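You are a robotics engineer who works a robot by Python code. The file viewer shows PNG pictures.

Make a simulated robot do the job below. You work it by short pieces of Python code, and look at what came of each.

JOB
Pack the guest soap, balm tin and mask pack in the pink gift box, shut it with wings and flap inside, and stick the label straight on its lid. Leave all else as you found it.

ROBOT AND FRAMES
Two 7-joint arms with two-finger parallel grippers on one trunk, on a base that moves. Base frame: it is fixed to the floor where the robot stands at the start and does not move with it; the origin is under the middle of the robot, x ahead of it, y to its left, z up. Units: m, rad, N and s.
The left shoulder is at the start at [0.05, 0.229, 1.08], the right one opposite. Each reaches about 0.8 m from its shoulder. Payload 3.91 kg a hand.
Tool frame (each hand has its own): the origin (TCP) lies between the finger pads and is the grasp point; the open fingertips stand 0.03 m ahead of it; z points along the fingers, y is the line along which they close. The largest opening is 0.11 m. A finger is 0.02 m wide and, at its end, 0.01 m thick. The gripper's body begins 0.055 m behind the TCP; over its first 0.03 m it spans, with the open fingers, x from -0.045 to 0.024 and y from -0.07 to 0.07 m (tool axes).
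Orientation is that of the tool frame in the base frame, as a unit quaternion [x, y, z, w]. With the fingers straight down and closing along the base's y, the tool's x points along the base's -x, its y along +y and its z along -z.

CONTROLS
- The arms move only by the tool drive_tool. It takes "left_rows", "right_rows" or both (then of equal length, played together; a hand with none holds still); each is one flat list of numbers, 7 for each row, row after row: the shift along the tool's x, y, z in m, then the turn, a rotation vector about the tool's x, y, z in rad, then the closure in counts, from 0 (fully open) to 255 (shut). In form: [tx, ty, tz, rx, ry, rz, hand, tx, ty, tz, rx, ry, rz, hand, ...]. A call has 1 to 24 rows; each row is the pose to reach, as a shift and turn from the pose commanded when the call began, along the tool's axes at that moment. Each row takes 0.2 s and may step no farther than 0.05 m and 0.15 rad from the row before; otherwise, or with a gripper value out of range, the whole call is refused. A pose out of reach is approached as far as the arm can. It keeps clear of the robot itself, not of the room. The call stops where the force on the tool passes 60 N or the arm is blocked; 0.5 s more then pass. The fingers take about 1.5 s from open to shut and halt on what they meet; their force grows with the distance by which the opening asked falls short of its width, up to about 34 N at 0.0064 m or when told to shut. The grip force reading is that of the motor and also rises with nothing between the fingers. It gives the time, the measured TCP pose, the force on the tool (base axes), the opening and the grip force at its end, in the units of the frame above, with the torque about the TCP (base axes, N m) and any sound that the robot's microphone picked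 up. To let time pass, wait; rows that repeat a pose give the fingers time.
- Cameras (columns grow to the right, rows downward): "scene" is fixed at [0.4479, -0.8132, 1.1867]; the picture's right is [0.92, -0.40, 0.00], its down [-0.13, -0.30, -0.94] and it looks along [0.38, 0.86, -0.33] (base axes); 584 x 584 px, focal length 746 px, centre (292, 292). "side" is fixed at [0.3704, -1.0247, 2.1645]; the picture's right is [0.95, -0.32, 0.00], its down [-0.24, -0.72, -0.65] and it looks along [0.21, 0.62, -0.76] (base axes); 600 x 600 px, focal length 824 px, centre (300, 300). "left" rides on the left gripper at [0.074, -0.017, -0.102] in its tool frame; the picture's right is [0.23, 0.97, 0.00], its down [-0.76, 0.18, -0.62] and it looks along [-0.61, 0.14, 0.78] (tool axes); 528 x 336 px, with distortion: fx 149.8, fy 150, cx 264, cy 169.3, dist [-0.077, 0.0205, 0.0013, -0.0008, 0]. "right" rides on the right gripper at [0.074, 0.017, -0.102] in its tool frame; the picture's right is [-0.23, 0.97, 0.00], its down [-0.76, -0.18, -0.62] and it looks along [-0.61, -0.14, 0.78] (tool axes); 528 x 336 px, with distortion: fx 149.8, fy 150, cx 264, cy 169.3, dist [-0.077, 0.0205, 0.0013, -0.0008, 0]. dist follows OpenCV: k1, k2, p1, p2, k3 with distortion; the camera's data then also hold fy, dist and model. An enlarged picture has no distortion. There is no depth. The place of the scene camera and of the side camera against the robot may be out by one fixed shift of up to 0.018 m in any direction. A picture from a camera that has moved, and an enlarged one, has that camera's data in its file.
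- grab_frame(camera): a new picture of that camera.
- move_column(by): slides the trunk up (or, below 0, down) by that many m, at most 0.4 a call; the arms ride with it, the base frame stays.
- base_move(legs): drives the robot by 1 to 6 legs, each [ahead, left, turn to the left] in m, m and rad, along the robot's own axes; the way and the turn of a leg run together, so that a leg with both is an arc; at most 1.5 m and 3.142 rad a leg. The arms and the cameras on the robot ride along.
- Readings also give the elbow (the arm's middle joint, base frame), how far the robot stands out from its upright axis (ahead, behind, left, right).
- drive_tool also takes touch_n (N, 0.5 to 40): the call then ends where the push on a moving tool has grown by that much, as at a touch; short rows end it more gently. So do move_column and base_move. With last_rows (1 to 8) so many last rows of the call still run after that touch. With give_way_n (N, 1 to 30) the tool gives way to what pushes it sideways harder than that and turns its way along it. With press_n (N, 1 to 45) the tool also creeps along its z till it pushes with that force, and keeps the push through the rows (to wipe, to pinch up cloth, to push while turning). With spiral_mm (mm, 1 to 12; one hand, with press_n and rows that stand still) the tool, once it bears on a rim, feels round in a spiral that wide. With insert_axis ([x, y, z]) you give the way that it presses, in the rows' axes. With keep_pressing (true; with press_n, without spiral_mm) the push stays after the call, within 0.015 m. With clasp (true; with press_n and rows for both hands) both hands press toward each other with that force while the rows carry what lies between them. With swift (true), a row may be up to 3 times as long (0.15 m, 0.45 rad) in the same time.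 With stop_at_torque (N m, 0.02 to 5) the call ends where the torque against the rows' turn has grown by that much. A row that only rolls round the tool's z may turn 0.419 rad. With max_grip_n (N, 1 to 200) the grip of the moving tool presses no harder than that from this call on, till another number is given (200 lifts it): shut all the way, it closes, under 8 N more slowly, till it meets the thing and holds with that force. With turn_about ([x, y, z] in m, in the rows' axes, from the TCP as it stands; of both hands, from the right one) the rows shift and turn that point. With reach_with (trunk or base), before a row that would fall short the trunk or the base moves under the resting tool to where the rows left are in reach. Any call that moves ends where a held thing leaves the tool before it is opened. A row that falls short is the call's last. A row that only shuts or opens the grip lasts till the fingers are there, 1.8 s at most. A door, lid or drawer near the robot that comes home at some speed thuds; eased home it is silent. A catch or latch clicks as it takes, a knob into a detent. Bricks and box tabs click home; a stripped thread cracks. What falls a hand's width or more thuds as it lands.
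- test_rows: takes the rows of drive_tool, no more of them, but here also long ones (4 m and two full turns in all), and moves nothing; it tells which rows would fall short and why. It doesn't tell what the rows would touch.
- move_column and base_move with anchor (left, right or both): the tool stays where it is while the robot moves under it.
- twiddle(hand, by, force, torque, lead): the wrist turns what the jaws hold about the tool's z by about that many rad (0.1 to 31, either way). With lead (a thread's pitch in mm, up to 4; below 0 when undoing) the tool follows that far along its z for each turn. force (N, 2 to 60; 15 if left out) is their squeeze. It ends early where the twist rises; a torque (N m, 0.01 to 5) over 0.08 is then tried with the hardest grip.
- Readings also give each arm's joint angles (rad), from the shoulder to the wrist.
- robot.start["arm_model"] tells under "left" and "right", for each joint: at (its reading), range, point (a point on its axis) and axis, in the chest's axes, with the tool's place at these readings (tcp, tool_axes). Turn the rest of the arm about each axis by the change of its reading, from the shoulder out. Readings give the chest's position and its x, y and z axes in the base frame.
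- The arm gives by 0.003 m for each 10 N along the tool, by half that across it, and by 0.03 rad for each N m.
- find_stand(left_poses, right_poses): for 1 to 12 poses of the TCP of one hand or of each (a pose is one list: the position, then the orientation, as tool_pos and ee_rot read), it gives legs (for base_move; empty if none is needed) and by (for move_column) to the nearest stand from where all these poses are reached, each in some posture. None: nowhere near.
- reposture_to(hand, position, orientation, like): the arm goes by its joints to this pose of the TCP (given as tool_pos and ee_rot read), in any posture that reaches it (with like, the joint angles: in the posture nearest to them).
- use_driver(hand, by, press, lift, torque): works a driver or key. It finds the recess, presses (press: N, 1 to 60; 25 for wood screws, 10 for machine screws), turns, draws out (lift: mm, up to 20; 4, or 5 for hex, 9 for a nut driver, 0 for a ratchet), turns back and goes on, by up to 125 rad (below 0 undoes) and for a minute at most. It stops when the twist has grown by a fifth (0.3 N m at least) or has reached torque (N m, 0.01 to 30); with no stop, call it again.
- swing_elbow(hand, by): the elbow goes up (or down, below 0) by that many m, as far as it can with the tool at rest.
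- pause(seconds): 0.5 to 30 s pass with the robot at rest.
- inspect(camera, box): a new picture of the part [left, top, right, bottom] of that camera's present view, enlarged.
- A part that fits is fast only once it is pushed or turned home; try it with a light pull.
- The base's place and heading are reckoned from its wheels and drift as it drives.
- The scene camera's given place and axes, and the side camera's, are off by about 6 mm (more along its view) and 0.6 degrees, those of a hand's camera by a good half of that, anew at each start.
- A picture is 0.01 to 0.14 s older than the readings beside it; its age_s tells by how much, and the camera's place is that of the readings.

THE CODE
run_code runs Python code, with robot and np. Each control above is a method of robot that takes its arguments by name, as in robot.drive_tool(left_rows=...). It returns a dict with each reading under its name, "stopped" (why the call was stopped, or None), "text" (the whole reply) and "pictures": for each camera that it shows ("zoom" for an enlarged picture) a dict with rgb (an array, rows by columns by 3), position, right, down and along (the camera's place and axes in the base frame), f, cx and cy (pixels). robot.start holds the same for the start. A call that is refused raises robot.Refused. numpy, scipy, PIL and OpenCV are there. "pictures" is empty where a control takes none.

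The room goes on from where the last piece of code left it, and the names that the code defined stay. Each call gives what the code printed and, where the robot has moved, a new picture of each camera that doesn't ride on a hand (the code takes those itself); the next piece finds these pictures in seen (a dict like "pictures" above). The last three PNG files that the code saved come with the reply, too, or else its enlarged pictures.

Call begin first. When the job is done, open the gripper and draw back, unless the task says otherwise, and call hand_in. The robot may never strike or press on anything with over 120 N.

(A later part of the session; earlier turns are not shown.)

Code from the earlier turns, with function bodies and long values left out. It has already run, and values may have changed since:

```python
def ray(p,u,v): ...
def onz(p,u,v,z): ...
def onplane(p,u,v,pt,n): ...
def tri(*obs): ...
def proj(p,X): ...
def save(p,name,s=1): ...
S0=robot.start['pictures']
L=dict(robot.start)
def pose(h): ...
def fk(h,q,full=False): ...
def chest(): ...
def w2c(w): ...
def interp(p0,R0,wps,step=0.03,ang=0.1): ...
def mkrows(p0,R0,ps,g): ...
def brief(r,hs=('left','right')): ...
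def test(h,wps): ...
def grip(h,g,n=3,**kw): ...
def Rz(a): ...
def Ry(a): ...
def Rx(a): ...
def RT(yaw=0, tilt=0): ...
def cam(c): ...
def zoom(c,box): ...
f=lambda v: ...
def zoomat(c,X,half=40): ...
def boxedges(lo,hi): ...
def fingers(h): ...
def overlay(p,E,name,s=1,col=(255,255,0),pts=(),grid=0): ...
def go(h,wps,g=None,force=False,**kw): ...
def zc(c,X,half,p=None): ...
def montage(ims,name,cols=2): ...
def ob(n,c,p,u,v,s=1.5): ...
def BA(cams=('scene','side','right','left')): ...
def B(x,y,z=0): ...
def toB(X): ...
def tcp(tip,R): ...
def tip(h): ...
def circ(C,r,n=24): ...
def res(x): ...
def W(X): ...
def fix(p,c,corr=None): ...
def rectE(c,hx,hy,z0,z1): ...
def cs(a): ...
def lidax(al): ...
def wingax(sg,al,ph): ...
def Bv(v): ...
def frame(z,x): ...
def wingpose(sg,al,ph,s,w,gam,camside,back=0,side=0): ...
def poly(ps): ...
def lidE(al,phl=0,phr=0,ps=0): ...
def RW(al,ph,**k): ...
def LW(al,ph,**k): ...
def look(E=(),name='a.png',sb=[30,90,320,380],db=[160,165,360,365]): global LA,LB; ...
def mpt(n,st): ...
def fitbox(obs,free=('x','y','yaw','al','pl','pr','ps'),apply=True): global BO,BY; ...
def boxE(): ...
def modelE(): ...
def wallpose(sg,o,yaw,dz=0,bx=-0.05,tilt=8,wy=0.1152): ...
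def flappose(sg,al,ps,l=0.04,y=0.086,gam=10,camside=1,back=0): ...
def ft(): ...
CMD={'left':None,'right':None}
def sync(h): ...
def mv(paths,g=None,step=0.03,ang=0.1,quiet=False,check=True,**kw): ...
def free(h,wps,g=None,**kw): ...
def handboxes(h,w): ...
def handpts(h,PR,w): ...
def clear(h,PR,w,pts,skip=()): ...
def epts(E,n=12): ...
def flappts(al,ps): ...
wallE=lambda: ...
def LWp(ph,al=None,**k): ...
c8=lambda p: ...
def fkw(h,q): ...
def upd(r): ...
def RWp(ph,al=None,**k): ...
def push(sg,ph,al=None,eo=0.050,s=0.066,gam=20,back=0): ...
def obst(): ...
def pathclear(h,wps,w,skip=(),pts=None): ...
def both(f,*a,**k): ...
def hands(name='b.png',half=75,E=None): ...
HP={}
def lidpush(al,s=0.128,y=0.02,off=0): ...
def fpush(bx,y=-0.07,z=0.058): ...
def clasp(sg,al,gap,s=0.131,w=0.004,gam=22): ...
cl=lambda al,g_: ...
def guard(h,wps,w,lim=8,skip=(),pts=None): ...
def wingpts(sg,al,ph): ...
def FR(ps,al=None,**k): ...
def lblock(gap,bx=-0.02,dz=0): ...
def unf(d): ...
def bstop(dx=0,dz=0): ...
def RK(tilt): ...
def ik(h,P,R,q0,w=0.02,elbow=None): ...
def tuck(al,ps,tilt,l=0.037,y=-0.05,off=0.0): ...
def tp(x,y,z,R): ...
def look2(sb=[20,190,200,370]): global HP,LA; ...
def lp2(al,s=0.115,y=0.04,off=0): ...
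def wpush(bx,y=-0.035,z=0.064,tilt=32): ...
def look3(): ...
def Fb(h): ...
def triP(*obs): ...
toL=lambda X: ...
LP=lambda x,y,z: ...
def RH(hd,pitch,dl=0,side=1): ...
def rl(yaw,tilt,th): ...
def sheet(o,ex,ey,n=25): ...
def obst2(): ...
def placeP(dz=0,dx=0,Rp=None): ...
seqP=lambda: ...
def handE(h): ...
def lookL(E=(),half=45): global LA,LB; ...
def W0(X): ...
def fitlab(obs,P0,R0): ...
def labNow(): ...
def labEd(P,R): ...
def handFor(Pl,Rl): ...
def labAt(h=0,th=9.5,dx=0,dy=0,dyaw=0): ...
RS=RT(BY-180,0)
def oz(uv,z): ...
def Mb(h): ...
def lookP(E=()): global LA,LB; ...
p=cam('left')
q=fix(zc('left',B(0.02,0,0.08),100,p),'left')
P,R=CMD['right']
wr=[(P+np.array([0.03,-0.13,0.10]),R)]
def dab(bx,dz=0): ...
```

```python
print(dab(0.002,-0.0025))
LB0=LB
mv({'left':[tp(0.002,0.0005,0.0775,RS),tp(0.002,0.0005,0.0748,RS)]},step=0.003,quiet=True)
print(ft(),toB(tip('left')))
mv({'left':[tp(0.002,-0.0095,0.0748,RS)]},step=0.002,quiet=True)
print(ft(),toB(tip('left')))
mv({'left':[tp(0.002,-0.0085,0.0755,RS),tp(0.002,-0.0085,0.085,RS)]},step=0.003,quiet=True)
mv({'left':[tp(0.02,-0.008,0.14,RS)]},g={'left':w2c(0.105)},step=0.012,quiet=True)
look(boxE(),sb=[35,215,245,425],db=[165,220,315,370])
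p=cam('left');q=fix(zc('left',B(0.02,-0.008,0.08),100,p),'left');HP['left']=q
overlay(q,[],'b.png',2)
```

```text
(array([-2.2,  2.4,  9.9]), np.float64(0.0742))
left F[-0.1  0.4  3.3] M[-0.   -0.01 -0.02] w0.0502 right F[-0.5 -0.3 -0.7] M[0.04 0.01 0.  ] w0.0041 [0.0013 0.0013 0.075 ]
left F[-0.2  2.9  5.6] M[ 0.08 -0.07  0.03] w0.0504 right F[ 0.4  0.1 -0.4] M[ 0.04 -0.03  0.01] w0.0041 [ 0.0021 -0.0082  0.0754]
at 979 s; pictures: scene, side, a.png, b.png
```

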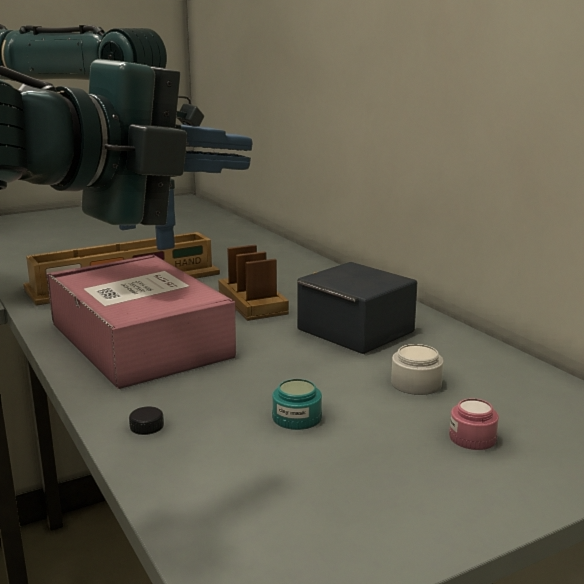

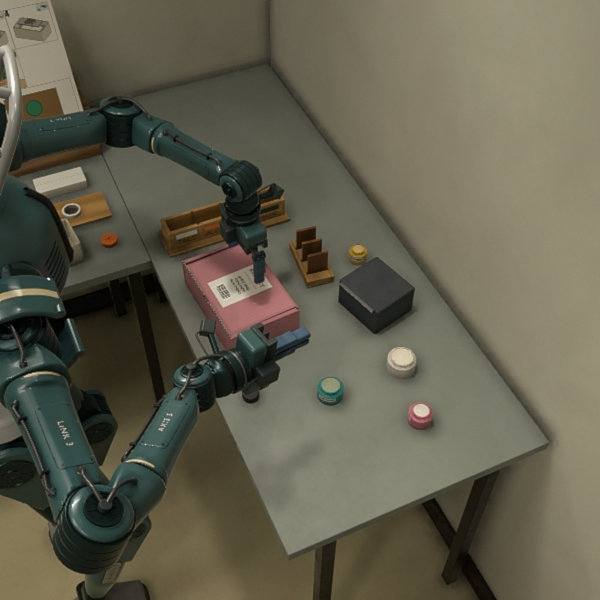

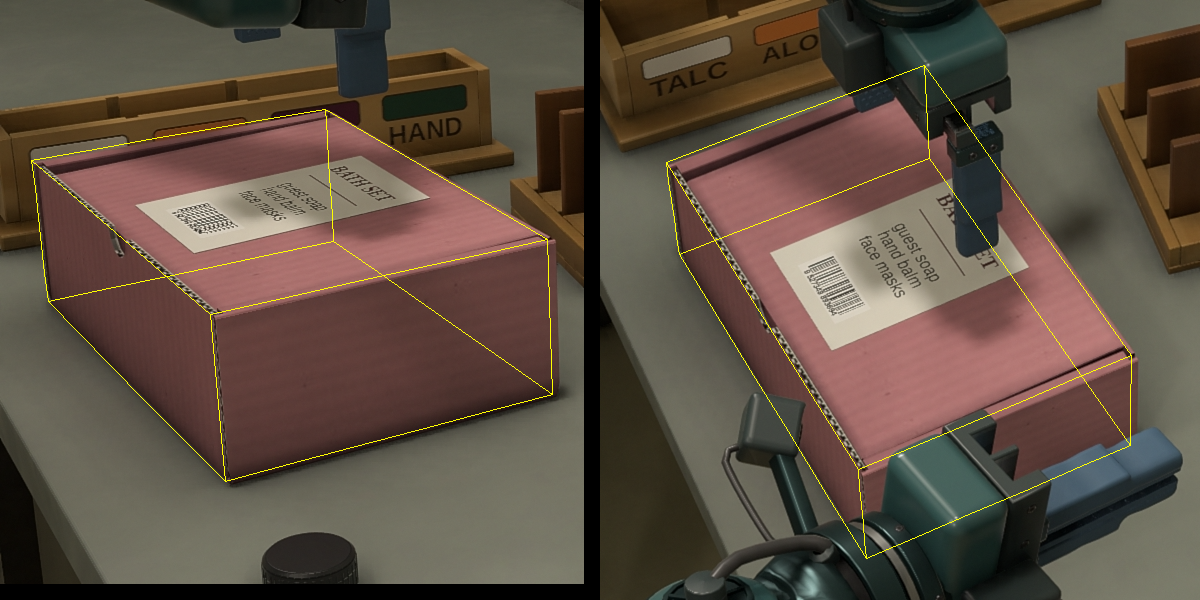

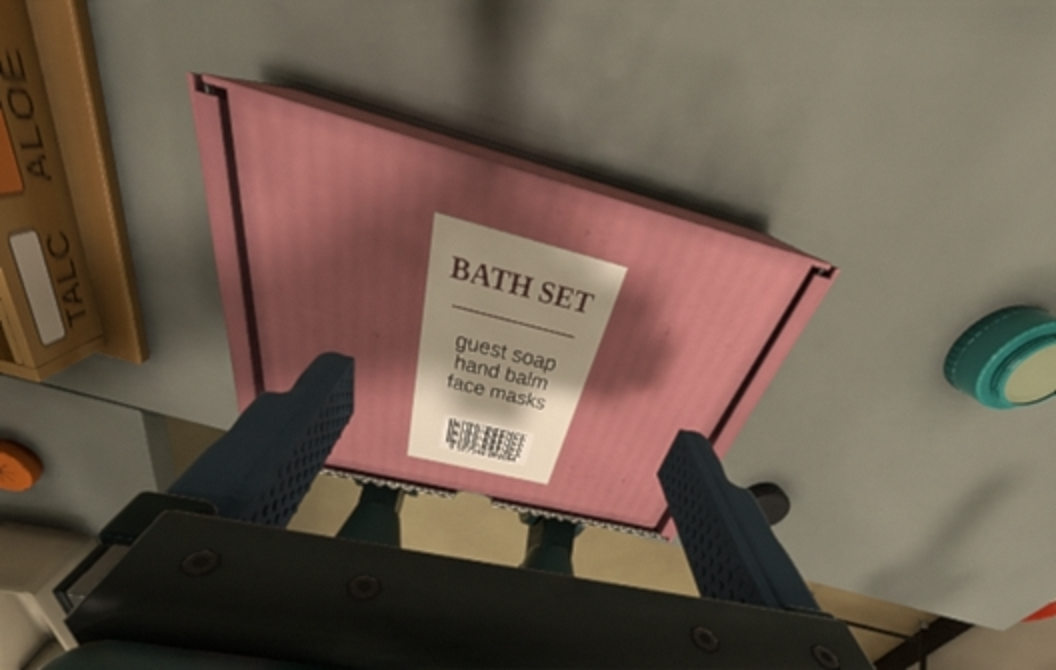

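```python
q=HP['left']
c1,c2=oz((190,72),0.8735),oz((840,268),0.8735);mid=(c1+c2)/2;ang=np.degrees(np.arctan2(-(c1-c2)[0],(c1-c2)[1]))
cc={k:oz(uv,0.8725) for k,uv in dict(BL=(435,212),BR=(627,268),FL=(408,455),FR=(548,484)).items()}
ctr=np.mean(list(cc.values()),0);print('box back edge',mid,ang,'label centre from back-edge middle',ctr-mid)
print([round(np.degrees(np.arctan2(-(cc[a_]-cc[b_])[0],(cc[a_]-cc[b_])[1]))-ang,2) for a_,b_ in(('BL','BR'),('FL','FR'))],[round(np.degrees(np.arctan2((cc[a_]-cc[b_])[1],(cc[a_]-cc[b_])[0]))-ang,2) for a_,b_ in(('BL','FL'),('BR','FR'))])
wl=[tp(0.02,0.0,0.20,RS),tp(-0.02,0.16,0.30,RS)]
P,R=CMD['right'];wr=[(P+np.array([-0.02,-0.08,0.10]),R),(P+np.array([-0.03,-0.12,0.22]),R)]
print(test('left',wl),test('right',wr))
r=mv({'left':wl},g={'left':0},step=0.02)
r=mv({'right':wr},g={'right':0},step=0.02,max_grip_n=200)
upd(robot.pause(seconds=10))
s1=cam('scene');s2=cam('side')
montage([S0['scene'],s1,S0['side'],s2],'a.png')
a=zoom('scene',[35,215,245,425]);b=zoom('side',[165,220,315,370]);montage([a,b],'b.png')
```

```text
box back edge [ 0.0797 -0.0031  0.0745] 0.03430270971004537 label centre from back-edge middle [-0.0755  0.0001 -0.001 ]
[np.float64(-0.5), np.float64(-0.03)] [np.float64(0.01), np.float64(-0.73)]
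every row is in reach every row is in reach
  > left joints allow a turn about the tool's z of: [0.873, -5.061]
left p [0.5719 0.2521 1.1271] q [0.995 0.097 0.001 0.   ] F [ 1.6 -0.4  0.6] w 0.1094 gf 0.0 
    J [ 1.597  0.84  -1.332  1.852  1.658 -1.812 -2.032] el [0.3803 0.4737 1.2446]
left dev mm [-1.4 -1.  -1.9] deg 0.12
  > right joints allow a turn about the tool's z of: [6.283, -1.571]
right p [ 0.6029 -0.3598  1.3177] q [0.45  0.617 0.53  0.368] F [-0.2 -0.4 -1.2] w 0.11 gf 0.0 
    J [ 0.803  2.281 -0.712  2.251  0.028  0.086 -2.655] el [ 0.1328 -0.4805  1.3791]
right dev mm [2.4 2.7 0.6] deg 0.33
at 995 s; pictures: scene, side, a.png, b.png
```

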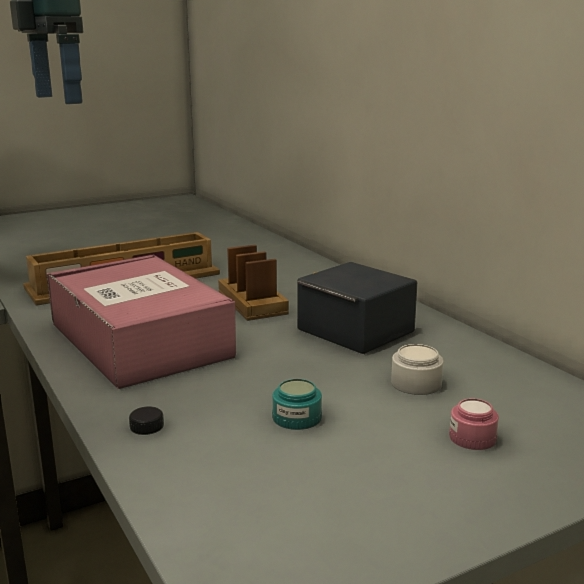

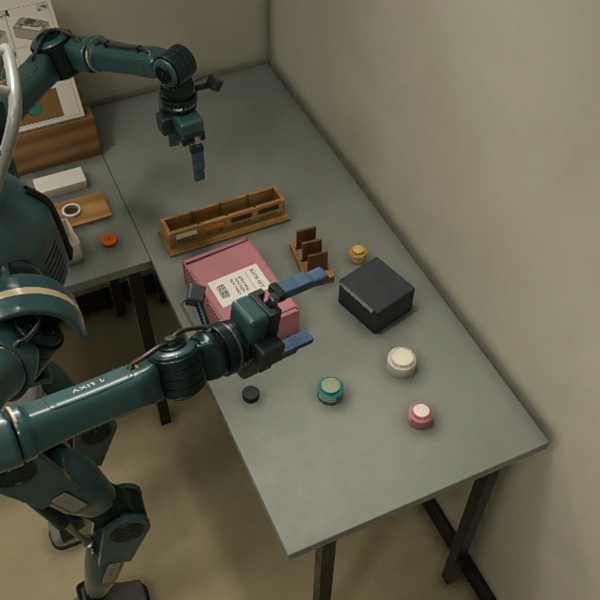

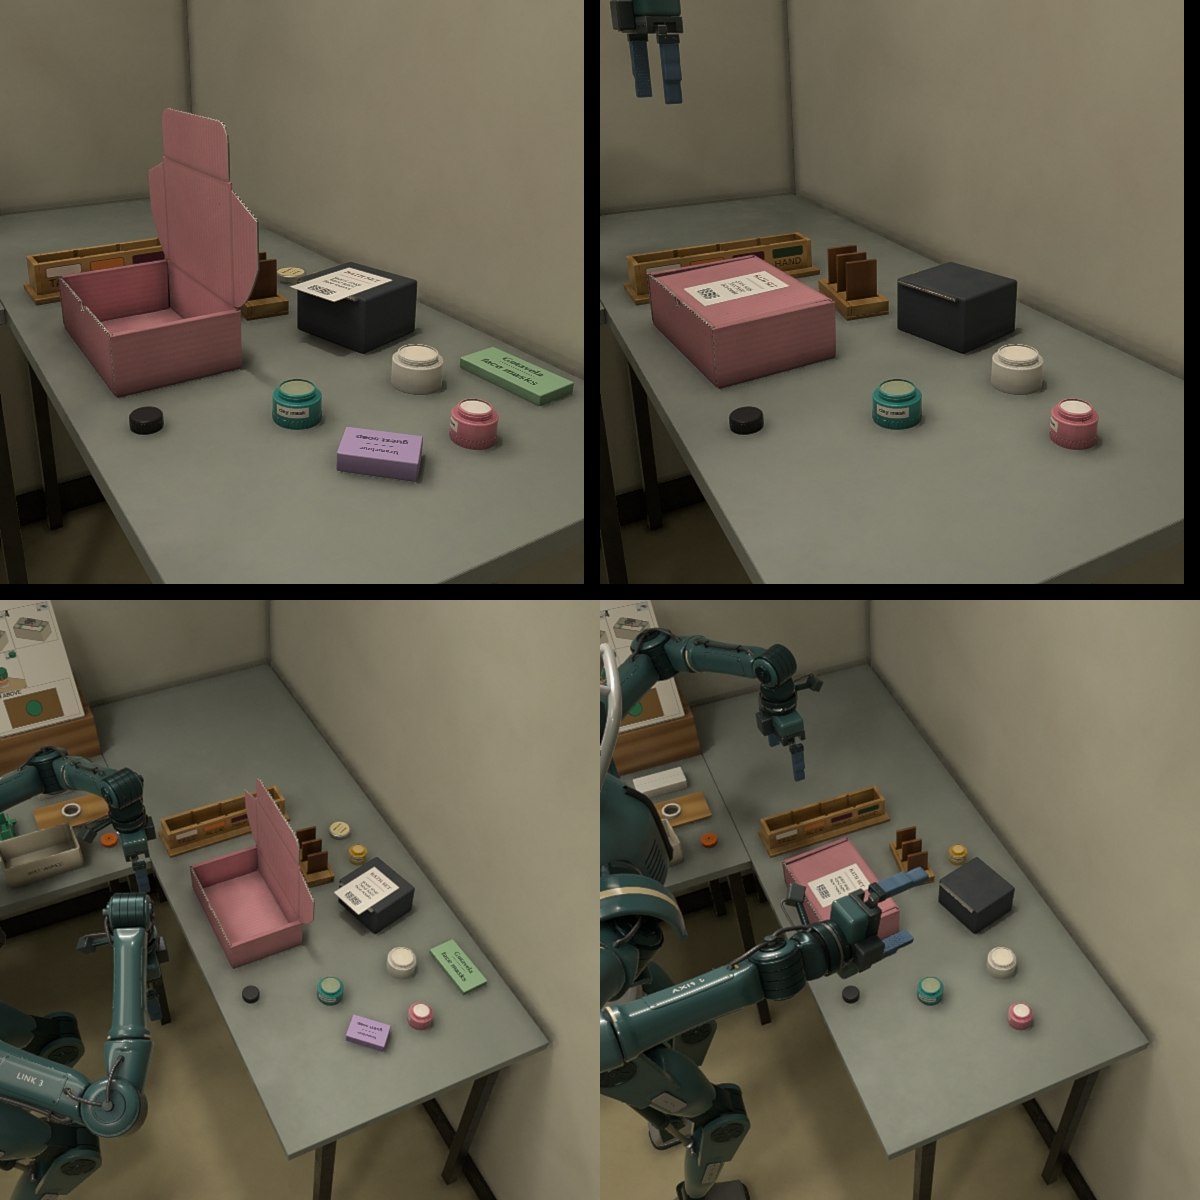

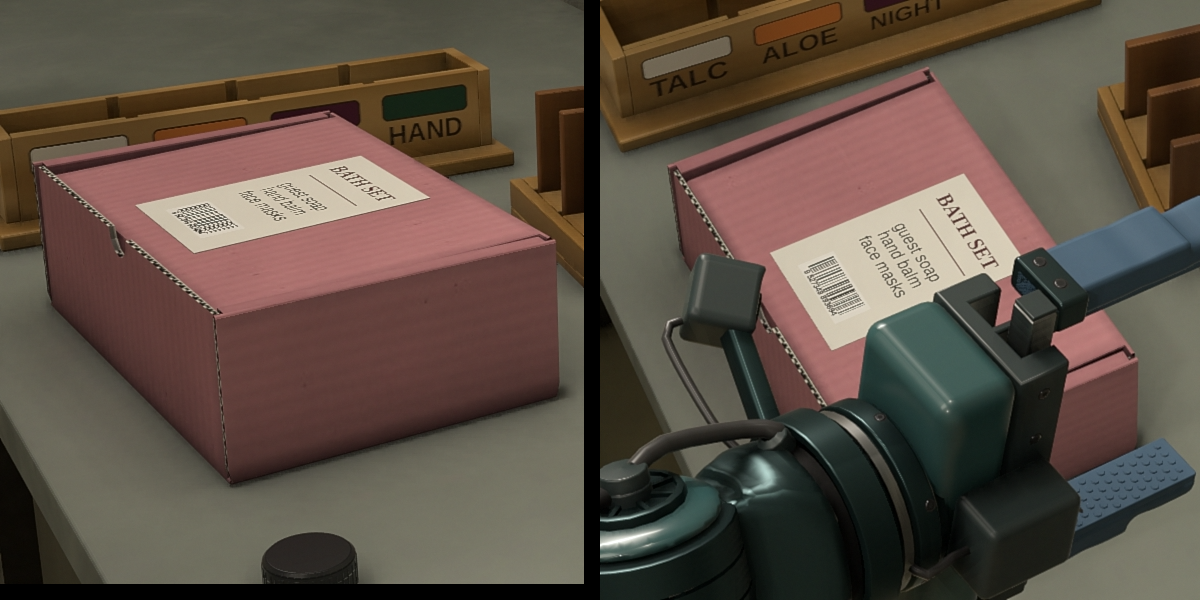

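Request:
hand_in()

```text
Handed in.
```

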